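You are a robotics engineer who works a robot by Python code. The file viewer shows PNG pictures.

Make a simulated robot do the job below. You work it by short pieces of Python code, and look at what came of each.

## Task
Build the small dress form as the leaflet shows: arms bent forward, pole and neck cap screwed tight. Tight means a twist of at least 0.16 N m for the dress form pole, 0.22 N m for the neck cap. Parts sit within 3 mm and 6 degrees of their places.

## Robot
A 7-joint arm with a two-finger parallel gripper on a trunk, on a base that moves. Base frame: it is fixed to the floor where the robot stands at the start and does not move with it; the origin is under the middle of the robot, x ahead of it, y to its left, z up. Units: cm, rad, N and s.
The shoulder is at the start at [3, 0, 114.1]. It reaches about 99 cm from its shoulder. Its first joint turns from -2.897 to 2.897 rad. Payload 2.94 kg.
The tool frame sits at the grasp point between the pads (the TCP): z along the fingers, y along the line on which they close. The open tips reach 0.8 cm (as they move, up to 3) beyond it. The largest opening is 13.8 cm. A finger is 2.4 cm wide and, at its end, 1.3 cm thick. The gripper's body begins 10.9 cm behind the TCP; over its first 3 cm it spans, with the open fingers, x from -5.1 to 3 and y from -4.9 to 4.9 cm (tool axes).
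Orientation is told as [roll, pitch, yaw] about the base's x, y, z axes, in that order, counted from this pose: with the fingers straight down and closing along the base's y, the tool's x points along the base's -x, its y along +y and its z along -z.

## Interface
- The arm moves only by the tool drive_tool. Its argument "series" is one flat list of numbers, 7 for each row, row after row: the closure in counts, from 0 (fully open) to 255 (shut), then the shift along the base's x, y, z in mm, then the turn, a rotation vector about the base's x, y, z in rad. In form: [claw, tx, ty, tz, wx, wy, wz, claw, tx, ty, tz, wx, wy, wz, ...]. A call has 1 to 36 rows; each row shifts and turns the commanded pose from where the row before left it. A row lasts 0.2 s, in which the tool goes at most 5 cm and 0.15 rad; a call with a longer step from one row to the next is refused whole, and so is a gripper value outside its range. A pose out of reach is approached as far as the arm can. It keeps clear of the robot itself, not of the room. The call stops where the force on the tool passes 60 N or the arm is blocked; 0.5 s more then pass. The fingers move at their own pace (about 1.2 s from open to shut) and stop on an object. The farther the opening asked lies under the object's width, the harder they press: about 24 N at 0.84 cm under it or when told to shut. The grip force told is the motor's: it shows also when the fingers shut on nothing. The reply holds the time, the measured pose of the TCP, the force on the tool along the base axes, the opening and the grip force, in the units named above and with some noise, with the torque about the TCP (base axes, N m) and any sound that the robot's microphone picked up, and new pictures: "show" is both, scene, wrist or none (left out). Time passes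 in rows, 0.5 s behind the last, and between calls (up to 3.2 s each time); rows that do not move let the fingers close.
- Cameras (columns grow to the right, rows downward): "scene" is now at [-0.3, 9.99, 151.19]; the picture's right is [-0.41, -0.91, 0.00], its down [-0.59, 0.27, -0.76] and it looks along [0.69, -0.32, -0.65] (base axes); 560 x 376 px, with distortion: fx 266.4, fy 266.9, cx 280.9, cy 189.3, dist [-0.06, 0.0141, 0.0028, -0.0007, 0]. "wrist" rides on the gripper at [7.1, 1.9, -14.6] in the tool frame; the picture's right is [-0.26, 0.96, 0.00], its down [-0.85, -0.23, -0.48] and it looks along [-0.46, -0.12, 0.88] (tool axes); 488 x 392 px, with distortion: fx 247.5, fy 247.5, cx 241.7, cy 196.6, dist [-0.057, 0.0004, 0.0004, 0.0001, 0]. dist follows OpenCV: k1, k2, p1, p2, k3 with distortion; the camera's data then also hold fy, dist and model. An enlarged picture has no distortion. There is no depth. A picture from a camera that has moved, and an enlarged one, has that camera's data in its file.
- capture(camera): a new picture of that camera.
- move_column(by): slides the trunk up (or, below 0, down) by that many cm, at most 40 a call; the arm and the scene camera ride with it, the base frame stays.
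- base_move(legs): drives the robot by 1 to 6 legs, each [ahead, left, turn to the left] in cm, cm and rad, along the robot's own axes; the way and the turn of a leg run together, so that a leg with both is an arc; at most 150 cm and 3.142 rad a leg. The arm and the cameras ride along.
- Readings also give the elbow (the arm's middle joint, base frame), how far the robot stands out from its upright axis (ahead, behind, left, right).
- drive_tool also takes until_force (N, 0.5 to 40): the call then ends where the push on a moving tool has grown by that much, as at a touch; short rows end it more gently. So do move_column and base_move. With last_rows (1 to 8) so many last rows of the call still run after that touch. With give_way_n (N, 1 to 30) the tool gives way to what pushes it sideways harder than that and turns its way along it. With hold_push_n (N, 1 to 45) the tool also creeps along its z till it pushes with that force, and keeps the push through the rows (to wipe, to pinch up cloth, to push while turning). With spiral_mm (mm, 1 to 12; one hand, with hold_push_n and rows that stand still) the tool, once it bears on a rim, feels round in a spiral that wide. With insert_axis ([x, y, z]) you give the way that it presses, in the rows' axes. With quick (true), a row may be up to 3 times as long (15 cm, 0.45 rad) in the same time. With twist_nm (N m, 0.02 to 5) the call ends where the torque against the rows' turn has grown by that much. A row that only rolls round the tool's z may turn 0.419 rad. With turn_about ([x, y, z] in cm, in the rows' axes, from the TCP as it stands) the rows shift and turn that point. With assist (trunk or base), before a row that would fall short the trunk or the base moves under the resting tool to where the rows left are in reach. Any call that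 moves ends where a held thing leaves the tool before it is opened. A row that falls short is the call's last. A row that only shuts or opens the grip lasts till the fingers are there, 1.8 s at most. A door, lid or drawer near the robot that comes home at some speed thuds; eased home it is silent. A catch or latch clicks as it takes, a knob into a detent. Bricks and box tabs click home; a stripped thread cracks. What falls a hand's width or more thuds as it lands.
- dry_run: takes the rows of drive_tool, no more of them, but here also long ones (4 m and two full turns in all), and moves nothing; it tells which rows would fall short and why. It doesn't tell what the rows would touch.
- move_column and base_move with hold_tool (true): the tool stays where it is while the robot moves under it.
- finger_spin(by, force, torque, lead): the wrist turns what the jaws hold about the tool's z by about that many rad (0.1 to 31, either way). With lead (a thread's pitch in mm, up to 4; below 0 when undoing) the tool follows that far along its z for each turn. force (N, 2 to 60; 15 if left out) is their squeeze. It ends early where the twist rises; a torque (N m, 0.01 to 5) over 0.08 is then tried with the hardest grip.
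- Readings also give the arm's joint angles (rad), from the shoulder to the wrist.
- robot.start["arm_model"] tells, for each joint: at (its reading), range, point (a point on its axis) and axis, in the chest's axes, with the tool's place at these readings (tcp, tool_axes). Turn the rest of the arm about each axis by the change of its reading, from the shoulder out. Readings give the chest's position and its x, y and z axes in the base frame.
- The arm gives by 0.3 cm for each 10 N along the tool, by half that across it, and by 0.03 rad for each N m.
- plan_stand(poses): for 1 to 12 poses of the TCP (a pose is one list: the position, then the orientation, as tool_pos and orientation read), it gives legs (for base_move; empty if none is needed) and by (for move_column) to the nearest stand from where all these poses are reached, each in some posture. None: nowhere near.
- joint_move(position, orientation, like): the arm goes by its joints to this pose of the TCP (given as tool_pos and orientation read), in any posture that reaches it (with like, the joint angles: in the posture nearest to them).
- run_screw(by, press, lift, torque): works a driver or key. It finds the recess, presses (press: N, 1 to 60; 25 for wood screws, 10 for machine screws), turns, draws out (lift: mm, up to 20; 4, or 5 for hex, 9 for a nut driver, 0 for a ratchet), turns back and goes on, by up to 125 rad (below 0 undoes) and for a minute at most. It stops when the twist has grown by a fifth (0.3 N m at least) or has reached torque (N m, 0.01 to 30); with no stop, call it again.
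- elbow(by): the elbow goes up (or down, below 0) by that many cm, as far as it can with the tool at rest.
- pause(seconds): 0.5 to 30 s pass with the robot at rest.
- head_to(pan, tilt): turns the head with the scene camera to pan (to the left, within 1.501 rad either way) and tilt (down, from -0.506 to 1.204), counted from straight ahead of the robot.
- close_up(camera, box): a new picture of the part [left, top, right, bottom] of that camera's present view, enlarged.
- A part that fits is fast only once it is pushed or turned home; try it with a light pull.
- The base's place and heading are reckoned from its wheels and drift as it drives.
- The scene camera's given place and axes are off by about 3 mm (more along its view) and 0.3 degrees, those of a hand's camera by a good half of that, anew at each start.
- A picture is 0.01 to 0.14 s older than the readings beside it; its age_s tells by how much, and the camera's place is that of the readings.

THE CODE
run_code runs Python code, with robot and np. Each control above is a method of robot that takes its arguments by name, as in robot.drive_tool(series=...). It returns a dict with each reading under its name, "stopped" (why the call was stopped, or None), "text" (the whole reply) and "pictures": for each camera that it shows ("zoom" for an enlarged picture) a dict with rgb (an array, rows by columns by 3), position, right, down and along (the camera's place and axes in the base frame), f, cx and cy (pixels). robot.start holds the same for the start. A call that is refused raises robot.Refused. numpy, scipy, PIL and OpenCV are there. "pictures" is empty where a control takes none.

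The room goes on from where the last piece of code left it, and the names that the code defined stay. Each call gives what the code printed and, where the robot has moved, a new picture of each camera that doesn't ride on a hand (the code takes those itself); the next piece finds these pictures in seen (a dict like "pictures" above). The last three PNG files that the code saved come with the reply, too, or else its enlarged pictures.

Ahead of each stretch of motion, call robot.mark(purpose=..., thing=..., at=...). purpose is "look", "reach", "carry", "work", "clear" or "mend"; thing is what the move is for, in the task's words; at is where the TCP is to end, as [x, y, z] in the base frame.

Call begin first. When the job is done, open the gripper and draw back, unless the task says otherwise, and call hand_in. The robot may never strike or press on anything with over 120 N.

Request:
begin()

```text
The code runs in /workdir/runs/start0.
clock: 0.0
tool_pos: [18.32, -28.61, 107.29]
orientation: [0.0, 0.001, -0.001]
wrist_force: [0.1, -0.9, -0.9]
ft_torque: [-0.02, -0.03, -0.03]
grip_width: 13.79
gripper_force: 0.1
joint angles: [0.113, -0.113, -0.911, 2.199, -0.105, 1.014, -0.967]
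elbow: [0.46, -2.53, 150.19]
trunk travel left (down, up): [-36.2, 9.2]
robot x, y, heading: [0.12, -0.18, -0.001]
stands out: [28.3, 28.3, 28.3, 37.9]
chest position: [0.01, 0.11, 114.15]
chest axes: [[1.0, 0.0, 0.0], [0.0, 1.0, 0.0], [0.0, 0.0, 1.0]]
head pan, tilt: [-0.428, 0.707]
at 0 s; pictures: scene
```

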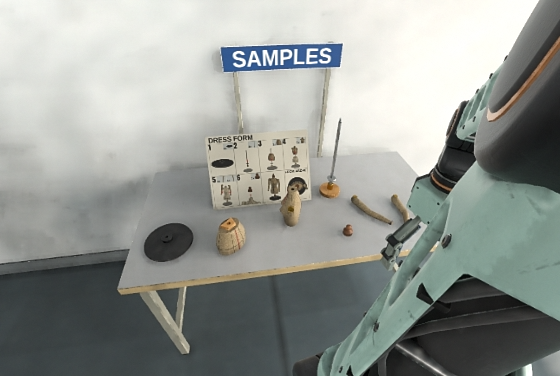

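```python
print(robot.start.keys())
print(robot.start['arm_model'])
from PIL import Image
def sv(p,name,scale=1):
    im=Image.fromarray(np.asarray(p['rgb']).astype(np.uint8))
    if scale!=1: im=im.resize((int(im.width*scale),int(im.height*scale)),Image.LANCZOS)
    im.save(name)
r=robot.close_up(camera='scene',box=[200,125,320,215]); z=r['pictures']['zoom']; print({k:(v if k!='rgb' else v.shape) for k,v in z.items()}); sv(z,'a.png',2)
r=robot.close_up(camera='scene',box=[130,180,270,280]); sv(r['pictures']['zoom'],'b.png',2)
r=robot.close_up(camera='scene',box=[265,110,425,245]); sv(r['pictures']['zoom'],'c.png',2)
```

```text
dict_keys(['stopped', 'text', 'clock', 'tool_pos', 'orientation', 'wrist_force', 'ft_torque', 'grip_width', 'gripper_force', 'joint angles', 'elbow', 'trunk travel left (down, up)', 'robot x, y, heading', 'stands out', 'chest position', 'chest axes', 'head pan, tilt', 'pictures', 'arm_model'])
{'at': [0.1138, -0.1131, -0.91159, 2.19999, -0.10507, 1.01369, -0.96656], 'range': [[-2.86234, 2.86234], [-1.46608, 2.05949], [-2.56563, 2.56563], [0.03491, 2.56563], [-2.86234, 2.86234], [-2.00713, 2.00713], [-3.00197, 3.00197]], 'point': [[3.0, 0.0, -14.0], [3.0, 0.0, 0.0], [1.79, 0.14, 10.73], [0.73, -2.46, 36.01], [6.85, -11.97, 32.97], [18.33, -28.59, 20.38], [18.33, -28.59, 13.38]], 'axis': [[0.0, 0.0, -1.0], [0.1136, 0.9935, 0.0], [-0.112, 0.0128, 0.9936], [0.85, 0.5193, 0.0892], [0.4822, -0.6984, -0.5289], [0.823, 0.5681, 0.0001], [0.0, 0.0001, -1.0]], 'slides': [False, False, False, False, False, False, False], 'tcp': [18.33, -28.59, -6.82], 'tool_axes': [[-1.0, 0.0001, 0.0], [0.0001, 1.0, 0.0001], [0.0, 0.0001, -1.0]]}
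{'position': array([ -0.3 ,   9.99, 151.19]), 'right': array([-0.4149, -0.9099,  0.    ]), 'down': array([-0.5915,  0.2697, -0.7598]), 'along': array([ 0.6914, -0.3153, -0.6501]), 'f': 1103.8, 'cx': 367.5, 'cy': 268.8, 'age_s': 0.042, 'rgb': (375, 560, 3)}
at 0 s; pictures: a.png, b.png, c.png
```

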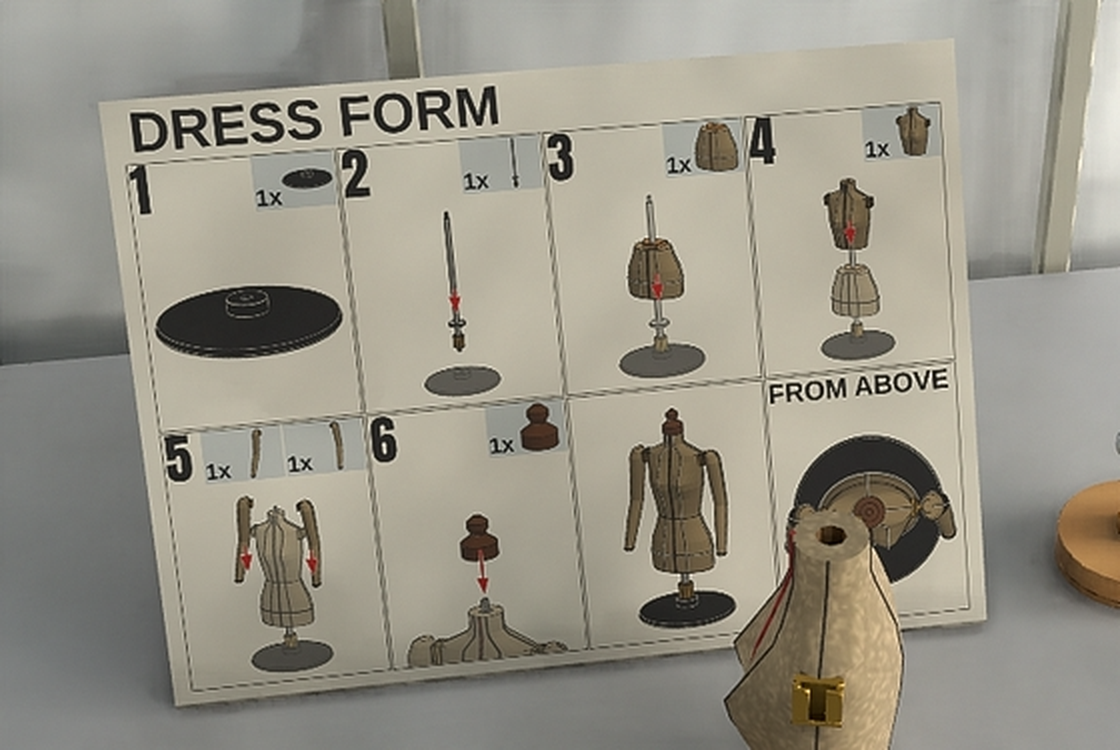

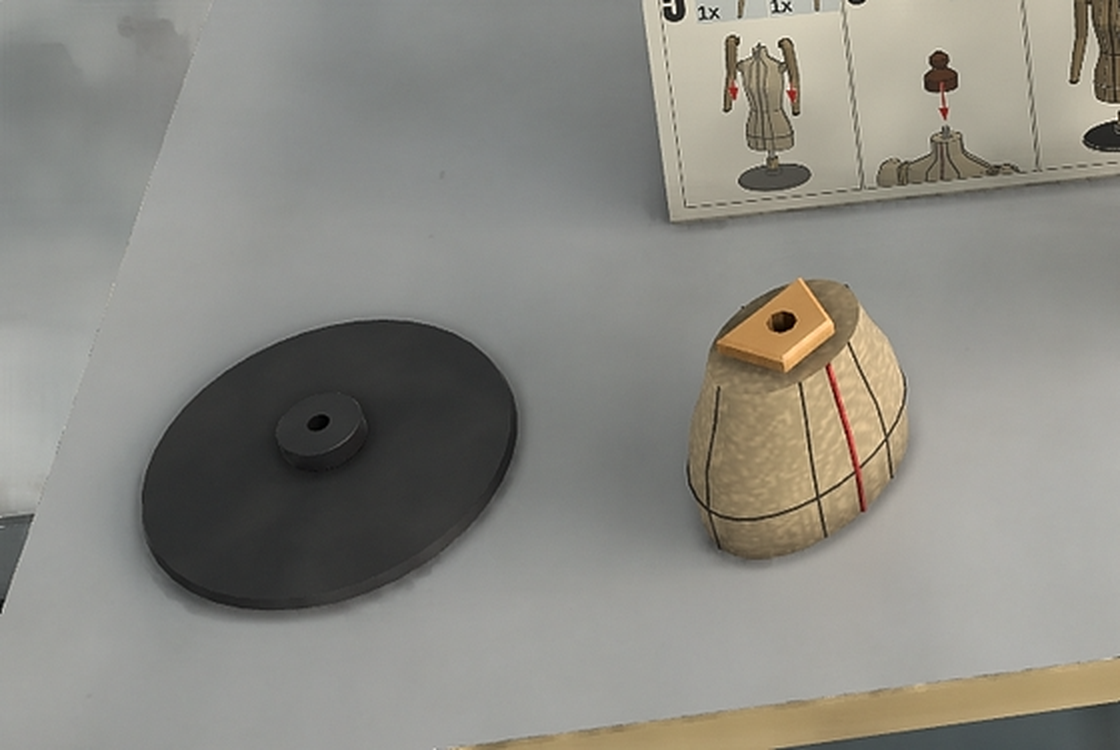

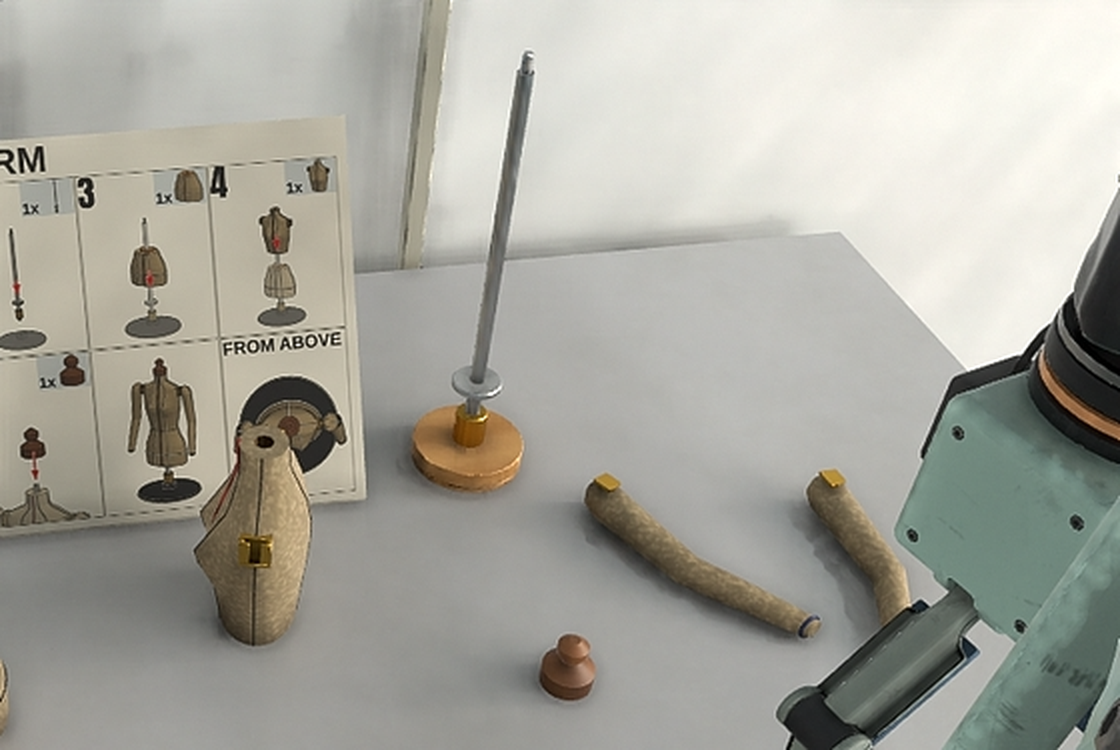

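```python
Z={}
def zoom(box,name,cam='scene',scale=2):
    r=robot.close_up(camera=cam,box=box); z=r['pictures']['zoom']; Z[name]=z; sv(z,name+'.png',scale); return z
zoom([205,135,265,180],'a');zoom([250,130,315,178],'b');zoom([208,168,268,212],'c')
```

```text
at 0 s; pictures: a.png, b.png, c.png
```

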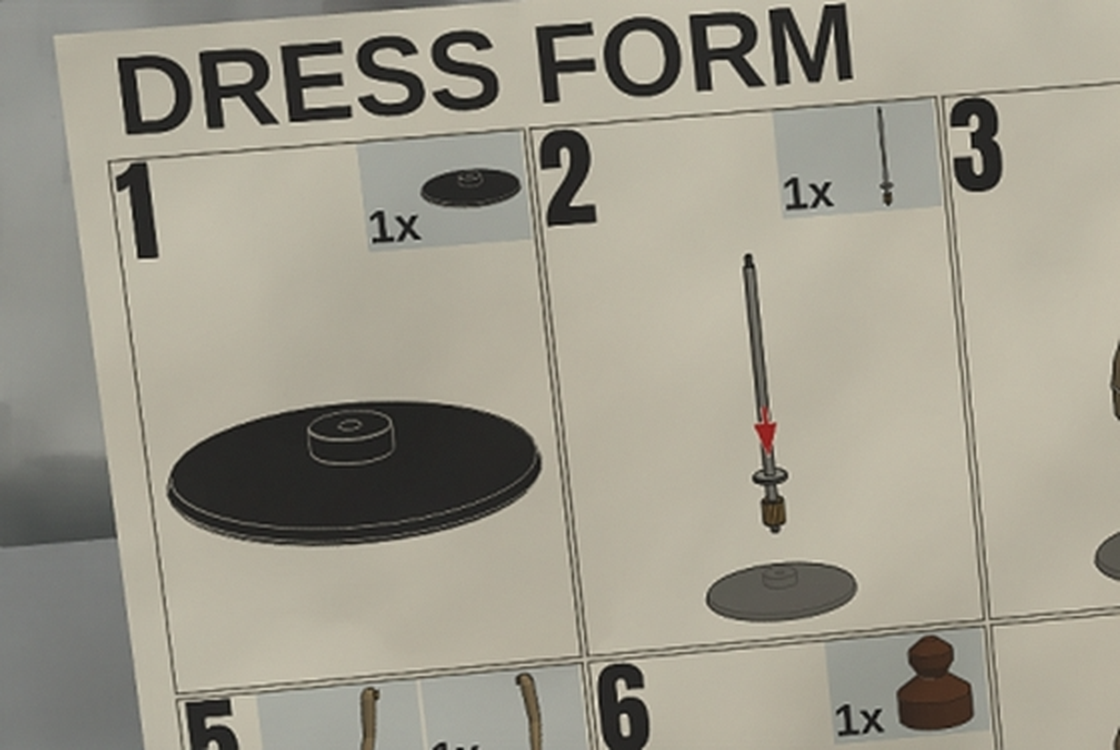

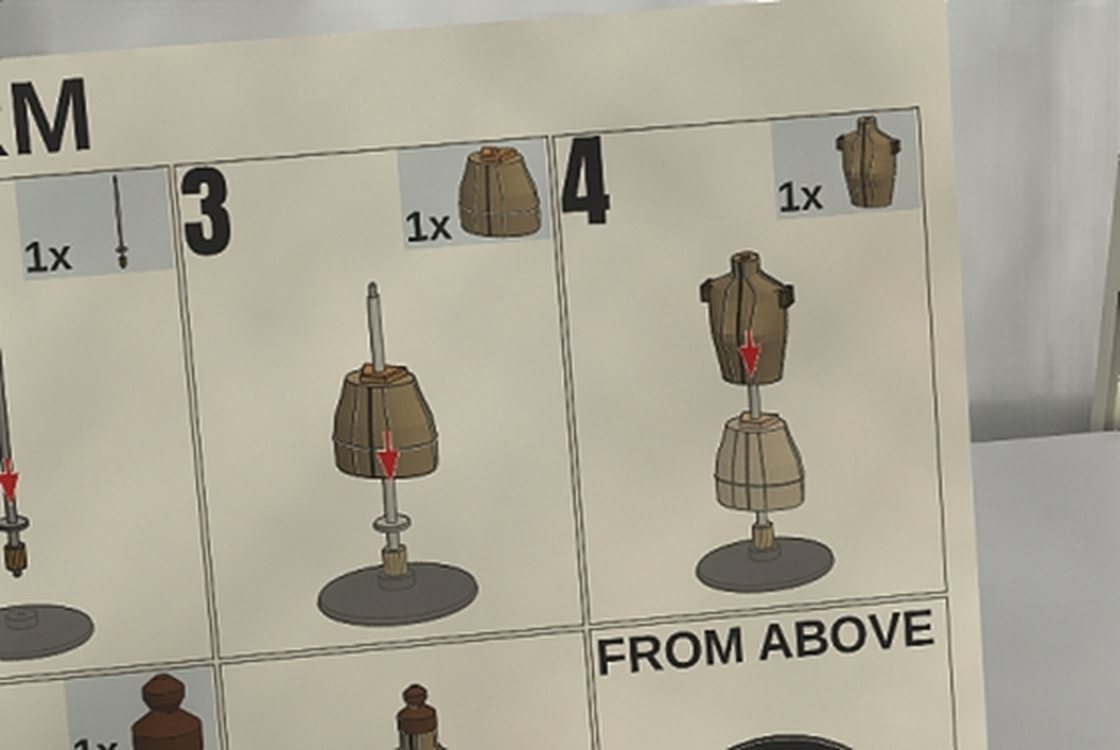

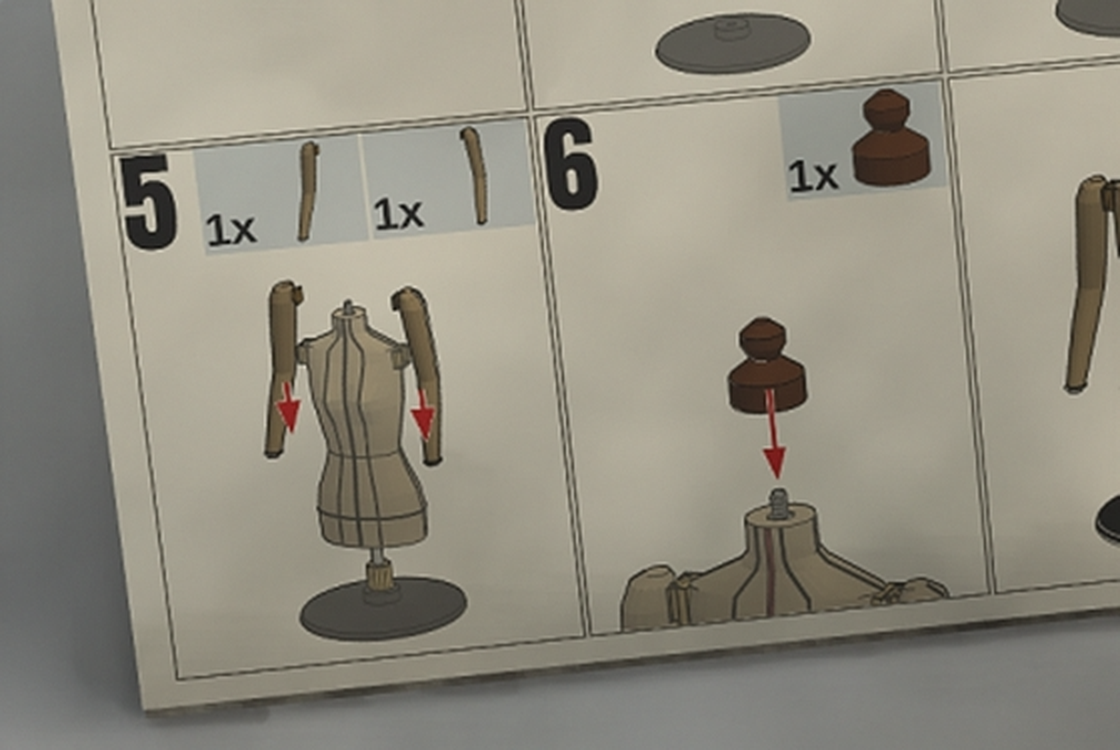

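```python
zoom([258,165,318,208],'a');zoom([260,180,330,230],'torso');zoom([340,185,420,235],'arms')
```

```text
at 0 s; pictures: a.png, torso.png, arms.png
```

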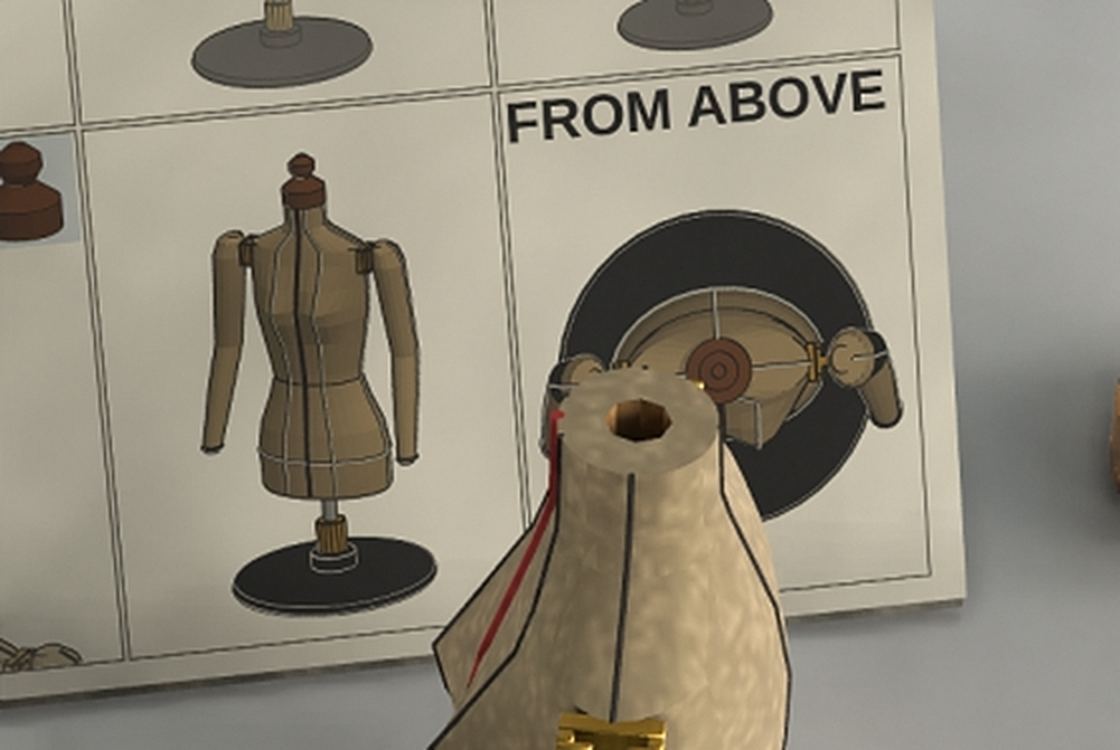

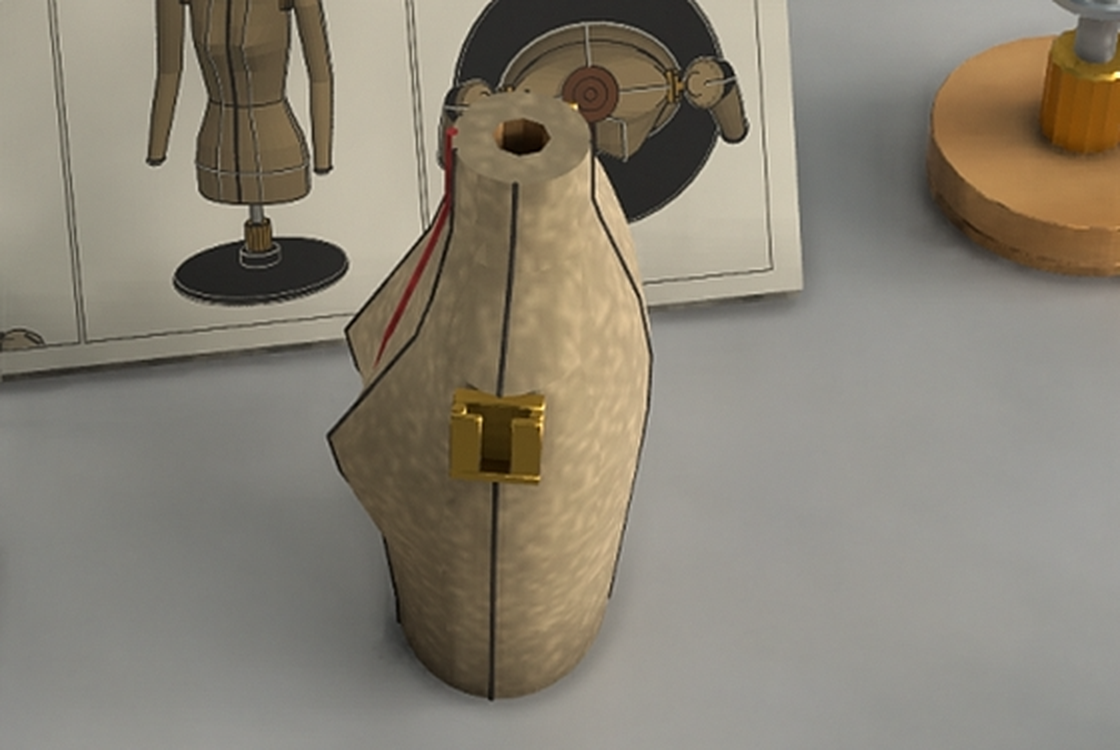

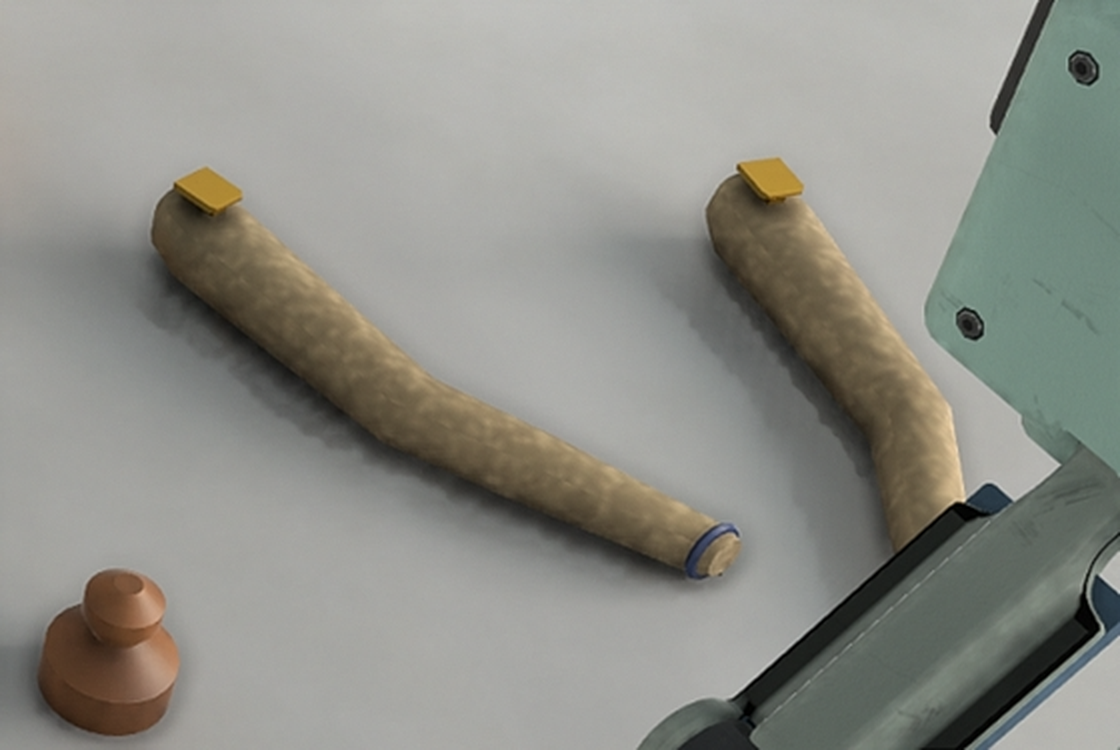

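```python
r=robot.capture(camera='wrist'); W0=r['pictures']['wrist']; sv(W0,'w0.png',2); print({k:v for k,v in W0.items() if k!='rgb'})
r=robot.capture(camera='scene'); S0=r['pictures']['scene']; sv(S0,'s0.png',2); print({k:v for k,v in S0.items() if k!='rgb'})
```

```text
{'position': array([ 11.3 , -26.58, 121.9 ]), 'right': array([ 2.609e-01,  9.653e-01, -6.000e-04]), 'down': array([ 0.8493, -0.2293,  0.4756]), 'along': array([ 0.459 , -0.1246, -0.8797]), 'f': 247.5, 'cx': 241.7, 'cy': 196.6, 'fy': 247.5, 'dist': array([-0.057 ,  0.0004,  0.0004,  0.0001,  0.    ]), 'model': 'radial', 'age_s': 0.023}
{'position': array([ -0.3 ,   9.99, 151.19]), 'right': array([-0.4149, -0.9099,  0.    ]), 'down': array([-0.5915,  0.2697, -0.7598]), 'along': array([ 0.6914, -0.3153, -0.6501]), 'f': 266.4, 'cx': 280.9, 'cy': 189.3, 'fy': 266.9, 'dist': array([-0.06  ,  0.0141,  0.0028, -0.0007,  0.    ]), 'model': 'radial', 'age_s': 0.042}
at 0 s; pictures: w0.png, s0.png
```

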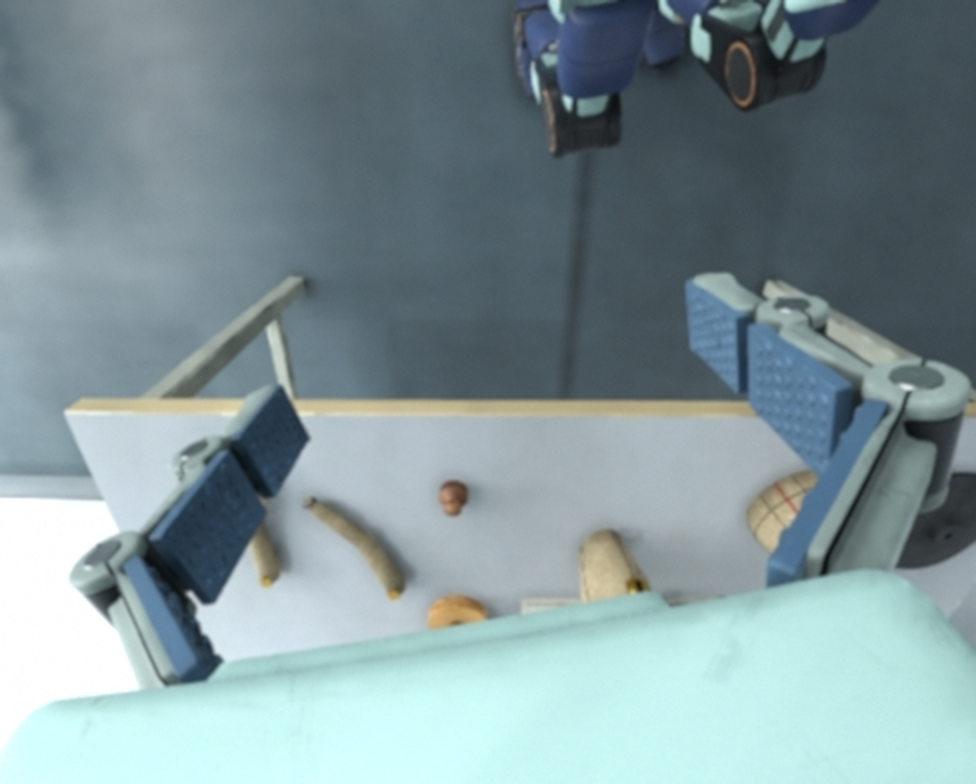

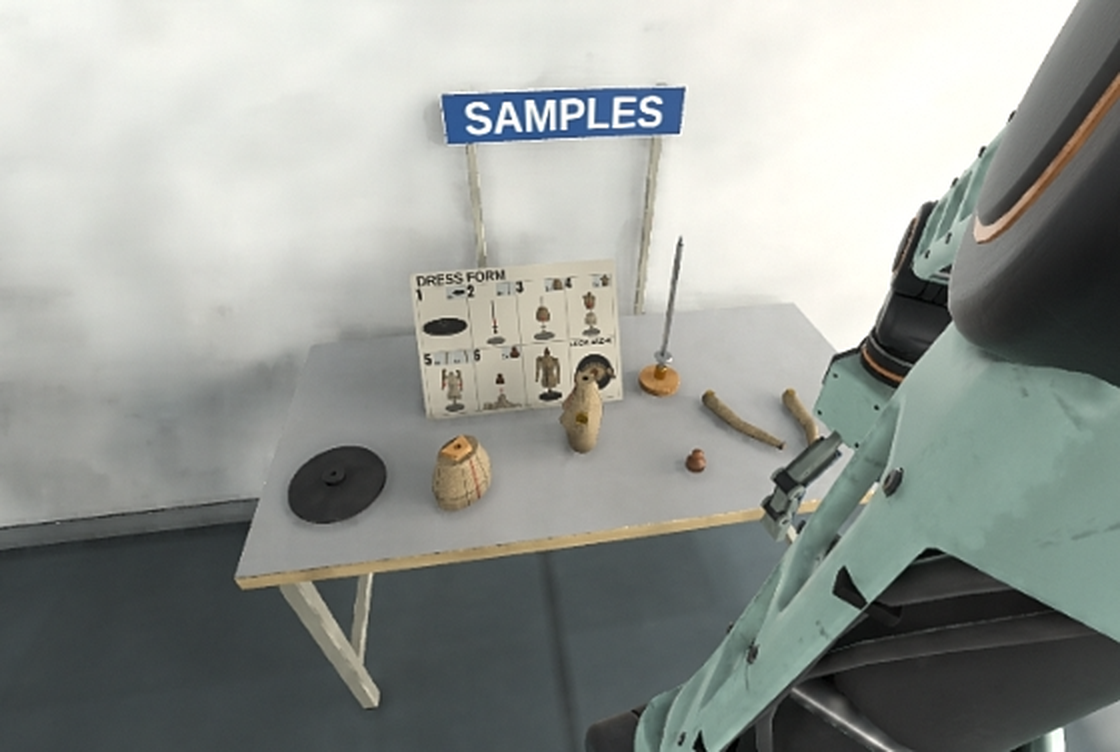

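```python
import cv2
from scipy.spatial.transform import Rotation as Rot
from scipy.optimize import least_squares
np.set_printoptions(precision=3,suppress=True,linewidth=150)
def camR(p):
    M=np.stack([p['right'],p['down'],p['along']],1); U,_,Vt=np.linalg.svd(M); return U@Vt
def ray(p,u,v,s=2):
    u=(u+.5)/s-.5; v=(v+.5)/s-.5
    K=np.array([[p['f'],0,p['cx']],[0,p.get('fy',p['f']),p['cy']],[0,0,1.]])
    d=np.array(p['dist'],float) if 'dist' in p else np.zeros(5)
    x=cv2.undistortPoints(np.array([[[u,v]]],float),K,d)[0,0]
    w=camR(p)@np.array([x[0],x[1],1.]); return np.array(p['position'],float),w/np.linalg.norm(w)
def proj(p,P,s=2):
    P=np.atleast_2d(np.array(P,float)); q=(P-p['position'])@camR(p)
    K=np.array([[p['f'],0,p['cx']],[0,p.get('fy',p['f']),p['cy']],[0,0,1.]])
    d=np.array(p['dist'],float) if 'dist' in p else np.zeros(5)
    uv=cv2.projectPoints(q,np.zeros(3),np.zeros(3),K,d)[0][:,0]
    return (uv+.5)*s-.5
def onz(p,u,v,z,s=2):
    o,d=ray(p,u,v,s); return o+d*(z-o[2])/d[2]
def tri(*obs):
    A=np.zeros((3,3));b=np.zeros(3);rs=[ray(*o) for o in obs]
    for o,d in rs:
        M=np.eye(3)-np.outer(d,d);A+=M;b+=M@o
    P=np.linalg.solve(A,b); return P,np.array([np.linalg.norm(np.cross(P-o,d)) for o,d in rs])
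zoom([120,225,250,320],'warms','wrist')
print(Z['warms']['rgb'].shape)
zoom([295,110,365,205],'pole'); zoom([140,215,200,268],'base')
```

```text
(392, 488, 3)
at 0 s; pictures: warms.png, pole.png, base.png
```

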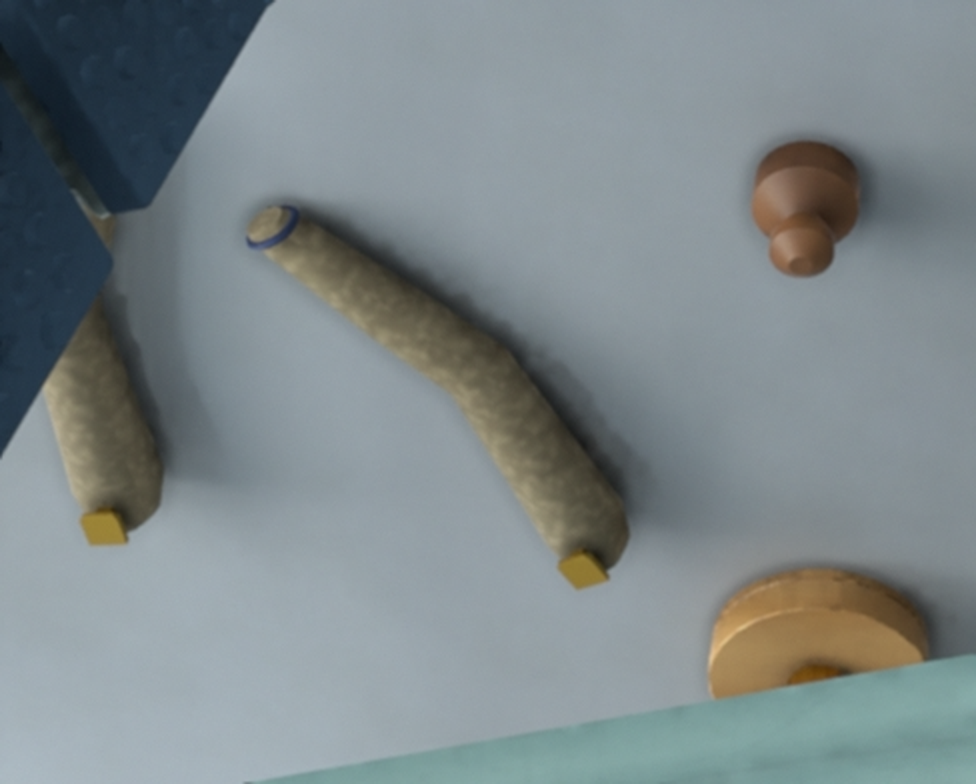

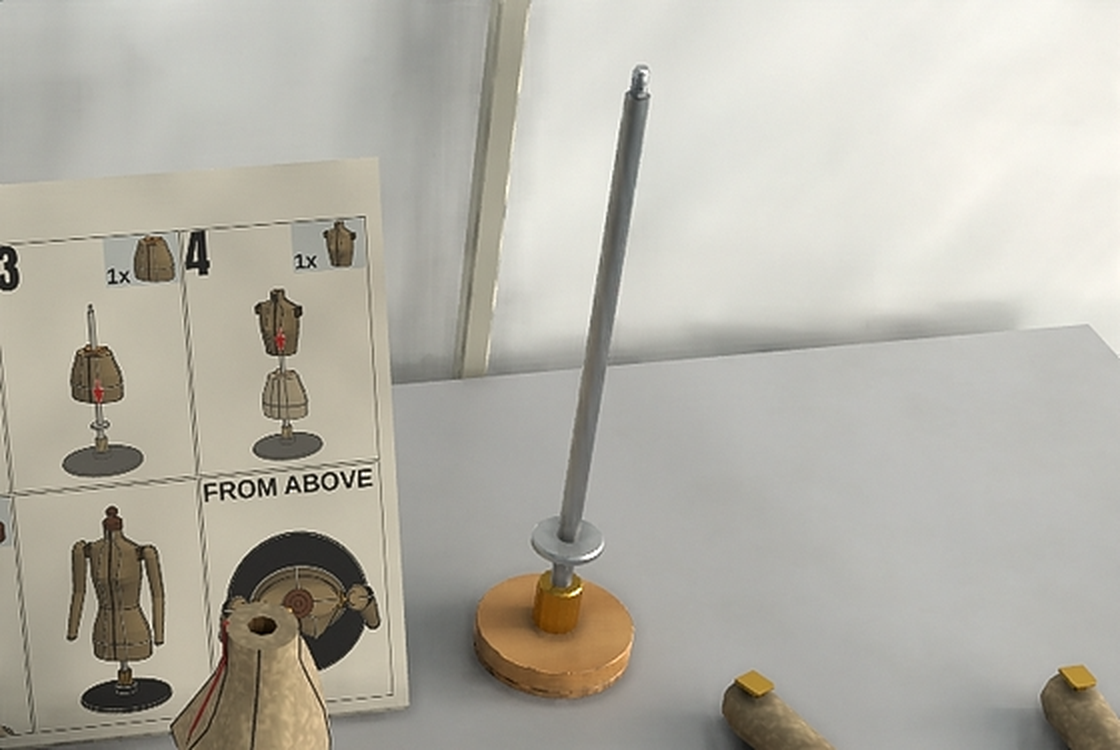

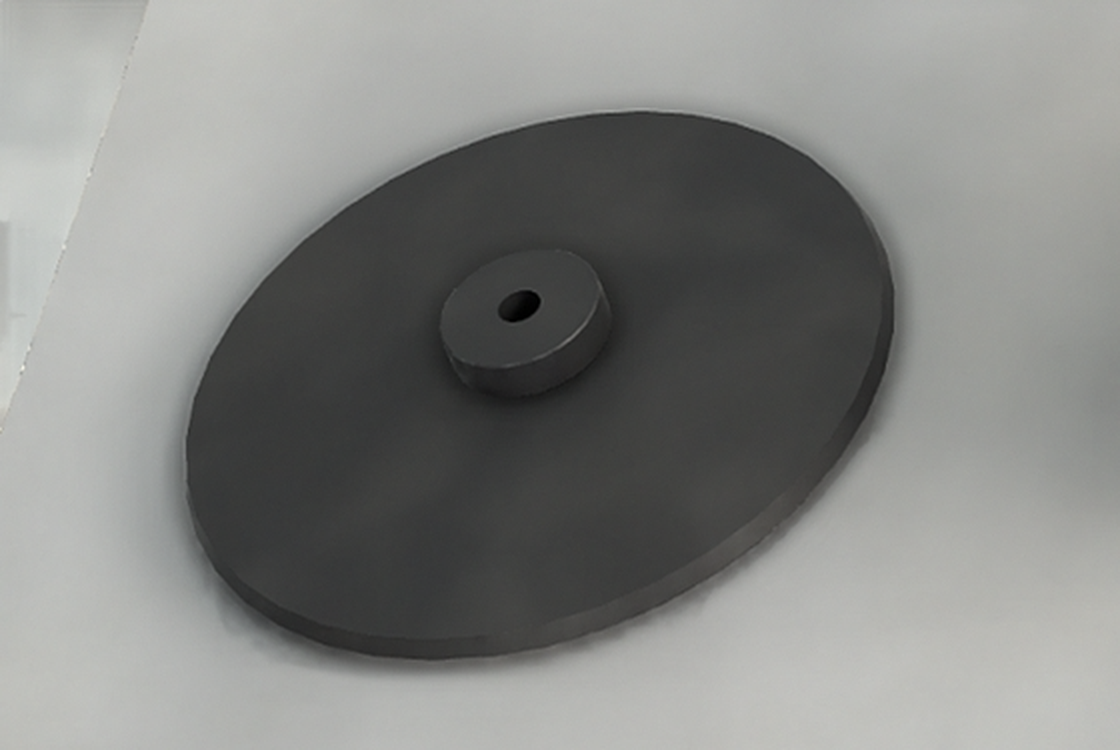

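```python
print('cap top',tri((Z['arms'],123,583),(Z['warms'],800,265)))
print('tab1',tri((Z['arms'],208,189),(Z['warms'],583,571)))
print('tab2',tri((Z['arms'],770,177),(Z['warms'],104,529)))
print('wrist1',tri((Z['arms'],722,556),(Z['warms'],267,222)))
print('base hole',tri((Z['base'],519,305),(W0,948,535)))
for z in (72,73,74,75,76,77):
    print(z,[onz(S0,*q,z)[:2] for q in [(236,579),(760,507),(310,342),(793,303)]],[onz(W0,*q,z)[:2] for q in [(66,412),(740,416)]])
zoom([210,205,255,262],'hip');zoom([420,225,488,295],'wbase','wrist');zoom([270,245,350,310],'wtorso','wrist')
```

```text
cap top (array([ 50.016, -40.998,  76.283]), array([0.056, 0.056]))
tab1 (array([ 62.675, -53.326,  75.81 ]), array([0.027, 0.027]))
tab2 (array([ 55.526, -69.126,  76.262]), array([0.027, 0.027]))
wrist1 (array([ 45.351, -58.755,  73.976]), array([0.085, 0.085]))
base hole (array([73.464, 22.271, 75.248]), array([0.129, 0.129]))
72 [array([60.767, 40.229]), array([ 37.013, -46.192]), array([123.571,  23.536]), array([  86.991, -100.617])] [array([ 26.427, -83.755]), array([48.213, -4.933])]
73 [array([59.996, 39.847]), array([ 36.541, -45.483]), array([122.006,  23.365]), array([ 85.888, -99.22 ])] [array([ 26.124, -82.609]), array([47.473, -5.367])]
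74 [array([59.225, 39.466]), array([ 36.07 , -44.773]), array([120.442,  23.194]), array([ 84.786, -97.823])] [array([ 25.821, -81.463]), array([46.734, -5.801])]
75 [array([58.454, 39.084]), array([ 35.599, -44.064]), array([118.878,  23.023]), array([ 83.684, -96.426])] [array([ 25.518, -80.317]), array([45.994, -6.234])]
76 [array([57.683, 38.702]), array([ 35.128, -43.354]), array([117.314,  22.852]), array([ 82.581, -95.03 ])] [array([ 25.215, -79.172]), array([45.254, -6.668])]
77 [array([56.912, 38.32 ]), array([ 34.657, -42.645]), array([115.749,  22.68 ]), array([ 81.479, -93.633])] [array([ 24.912, -78.026]), array([44.514, -7.102])]
at 0 s; pictures: hip.png, wbase.png, wtorso.png
```

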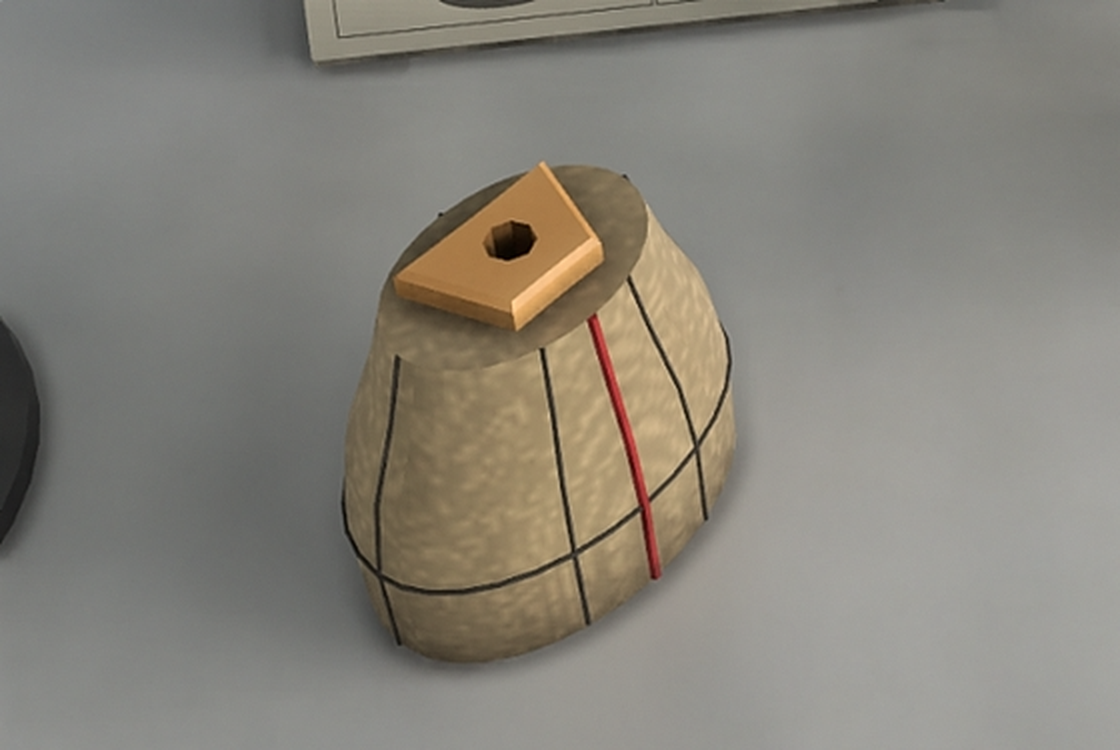

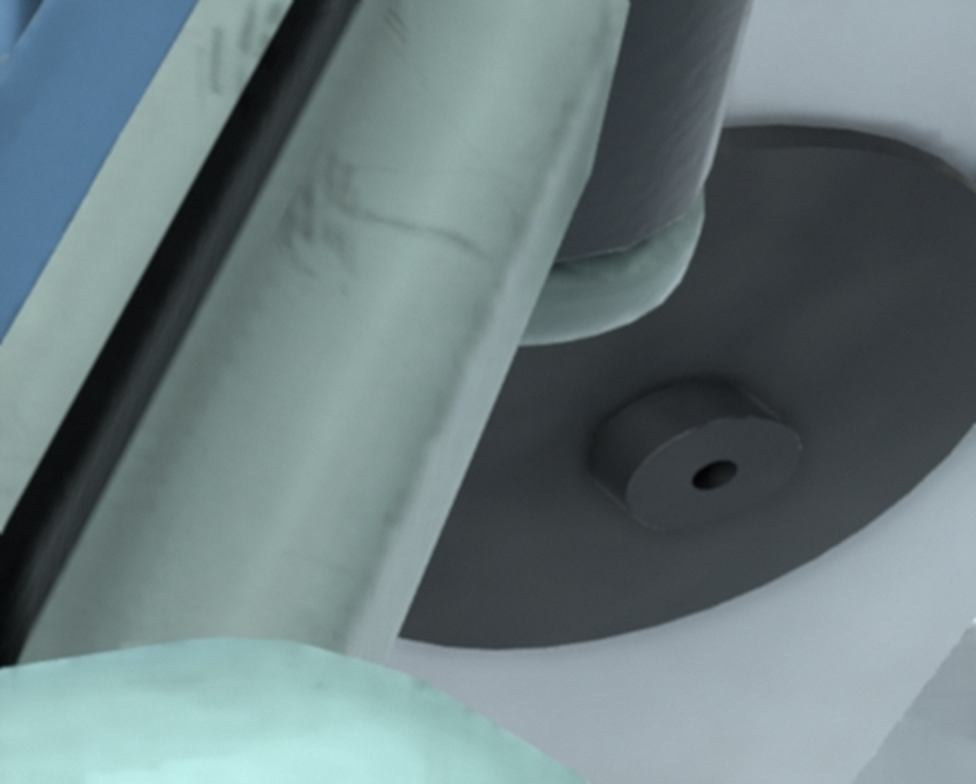

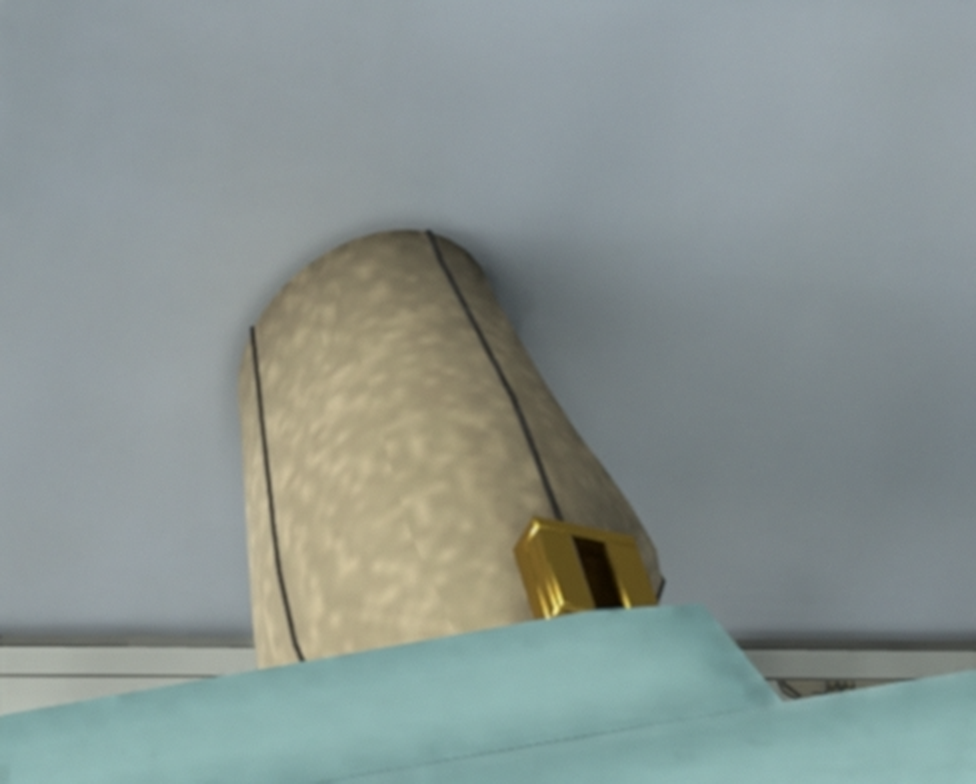

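```python
print('base hole',tri((Z['base'],519,305),(Z['wbase'],714,474)))
print('torso side bottom',tri((Z['torso'],492,699),(Z['wtorso'],429,231)))
print('slot bl',tri((Z['torso'],541,485),(Z['wtorso'],535,518)))
print('slot br',tri((Z['torso'],451,479),(Z['wtorso'],636,537)))
zt=72.3
def circ(P):
    P=np.array(P)[:,:2]; A=np.c_[2*P,np.ones(len(P))]; s=np.linalg.lstsq(A,(P**2).sum(1),rcond=None)[0]; r=np.sqrt(s[2]+s[0]**2+s[1]**2); return s[:2],r,np.abs(np.linalg.norm(P-s[:2],axis=1)-r).max()
def onv(p,u,v,xy,s=2):
    o,d=ray(p,u,v,s); t=((np.array(xy)[:2]-o[:2])@d[:2])/(d[:2]@d[:2]); return o+t*d
print('base disc',circ([onz(Z['base'],*q,zt+.8) for q in [(186,460),(620,111),(882,290),(430,638),(280,260),(800,150),(750,530)]]))
print('boss',circ([onz(Z['base'],*q,75) for q in [(440,322),(545,250),(599,290),(495,364)]]))
print('hole',circ([onz(Z['base'],*q,75) for q in [(498,310),(525,290),(540,301),(513,321)]]))
c=circ([onz(Z['pole'],*q,zt+2) for q in [(476,620),(635,630),(555,675),(500,660),(610,660),(520,577),(600,585)]]);print('stand',c)
print('stand bottom',onz(Z['pole'],553,698,zt),onz(Z['pole'],555,675,zt+2))
for n,q in [('top',(641,69)),('shoulder',(637,95)),('collar',(568,538)),('nut top',(560,586)),('nut bot',(556,620))]:
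    print(n,onv(Z['pole'],*q,c[0]))
print('diam',np.linalg.norm(onv(Z['pole'],624,100,c[0])-onv(Z['pole'],650,102,c[0])),np.linalg.norm(onv(Z['pole'],531,540,c[0])-onv(Z['pole'],606,544,c[0])),np.linalg.norm(onv(Z['pole'],535,600,c[0])-onv(Z['pole'],582,604,c[0])))
print('hip bottom',onz(Z['hip'],655,577,zt),onz(Z['hip'],399,644,zt),onz(Z['hip'],588,623,zt),onz(Z['hip'],707,519,zt))
for z in (80,81,82,83):
    print(z,[onz(Z['hip'],*q,z)[:2] for q in [(593,317),(398,357),(440,214),(625,177)]],onz(Z['hip'],510,241,z+.8))
for z in (86,87,88,89):
    print(z,onz(Z['torso'],522,136,z),onz(Z['torso'],515,184,z),onz(Z['torso'],452,131,z))
```

```text
base hole (array([73.467, 22.239, 75.356]), array([0.049, 0.049]))
torso side bottom (array([ 61.592, -22.365,  72.426]), array([0.041, 0.041]))
slot bl (array([ 59.271, -22.278,  82.557]), array([0.06, 0.06]))
slot br (array([ 60.395, -20.424,  82.5  ]), array([0.057, 0.057]))
base disc (array([73.615, 22.243]), np.float64(8.780822430185061), np.float64(0.1427297685195441))
boss (array([73.83 , 22.273]), np.float64(1.9383420148397756), np.float64(0.04132783819578312))
hole (array([73.863, 22.288]), np.float64(0.5193265222162738), np.float64(0.0030411285417664136))
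stand (array([ 72.918, -47.286]), np.float64(4.48340007909287), np.float64(0.28361071484570033))
stand bottom [ 69.281 -45.221  72.3  ] [ 69.077 -44.942  74.3  ]
top [ 72.892 -47.319 108.053]
shoulder [ 72.89  -47.321 106.75 ]
collar [ 72.876 -47.339  80.432]
nut top [ 72.892 -47.319  77.01 ]
nut bot [ 72.847 -47.376  74.523]
diam 1.200636769190407 4.07708481032697 2.6228025143481193
hip bottom [59.656 -0.922 72.3  ] [60.411  6.056 72.3  ] [58.95   1.204 72.3  ] [60.949 -2.852 72.3  ]
80 [array([62.598, -0.952]), array([63.4  ,  4.135]), array([67.917,  1.78 ]), array([67.142, -3.264])] [65.407  0.415 80.8  ]
81 [array([61.715, -0.798]), array([62.505,  4.218]), array([66.959,  1.895]), array([66.194, -3.078])] [64.474  0.551 81.8  ]
82 [array([60.831, -0.645]), array([61.61,  4.3 ]), array([66.001,  2.01 ]), array([65.247, -2.892])] [63.54   0.687 82.8  ]
83 [array([59.948, -0.491]), array([60.715,  4.382]), array([65.043,  2.126]), array([64.299, -2.706])] [62.607  0.823 83.8  ]
86 [ 67.364 -25.674  86.   ] [ 65.796 -24.702  86.   ] [ 68.268 -24.159  86.   ]
87 [ 66.326 -25.127  87.   ] [ 64.782 -24.17   87.   ] [ 67.216 -23.635  87.   ]
88 [ 65.288 -24.58   88.   ] [ 63.768 -23.638  88.   ] [ 66.164 -23.111  88.   ]
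89 [ 64.25  -24.033  89.   ] [ 62.754 -23.106  89.   ] [ 65.112 -22.588  89.   ]
at 0 s; pictures: none, as the robot has not moved
```

```python
zoom([240,0,488,130],'a','wrist');zoom([280,240,560,376],'b');zoom([370,150,480,290],'grip')
```

```text
at 0 s; pictures: a.png, b.png, grip.png
```

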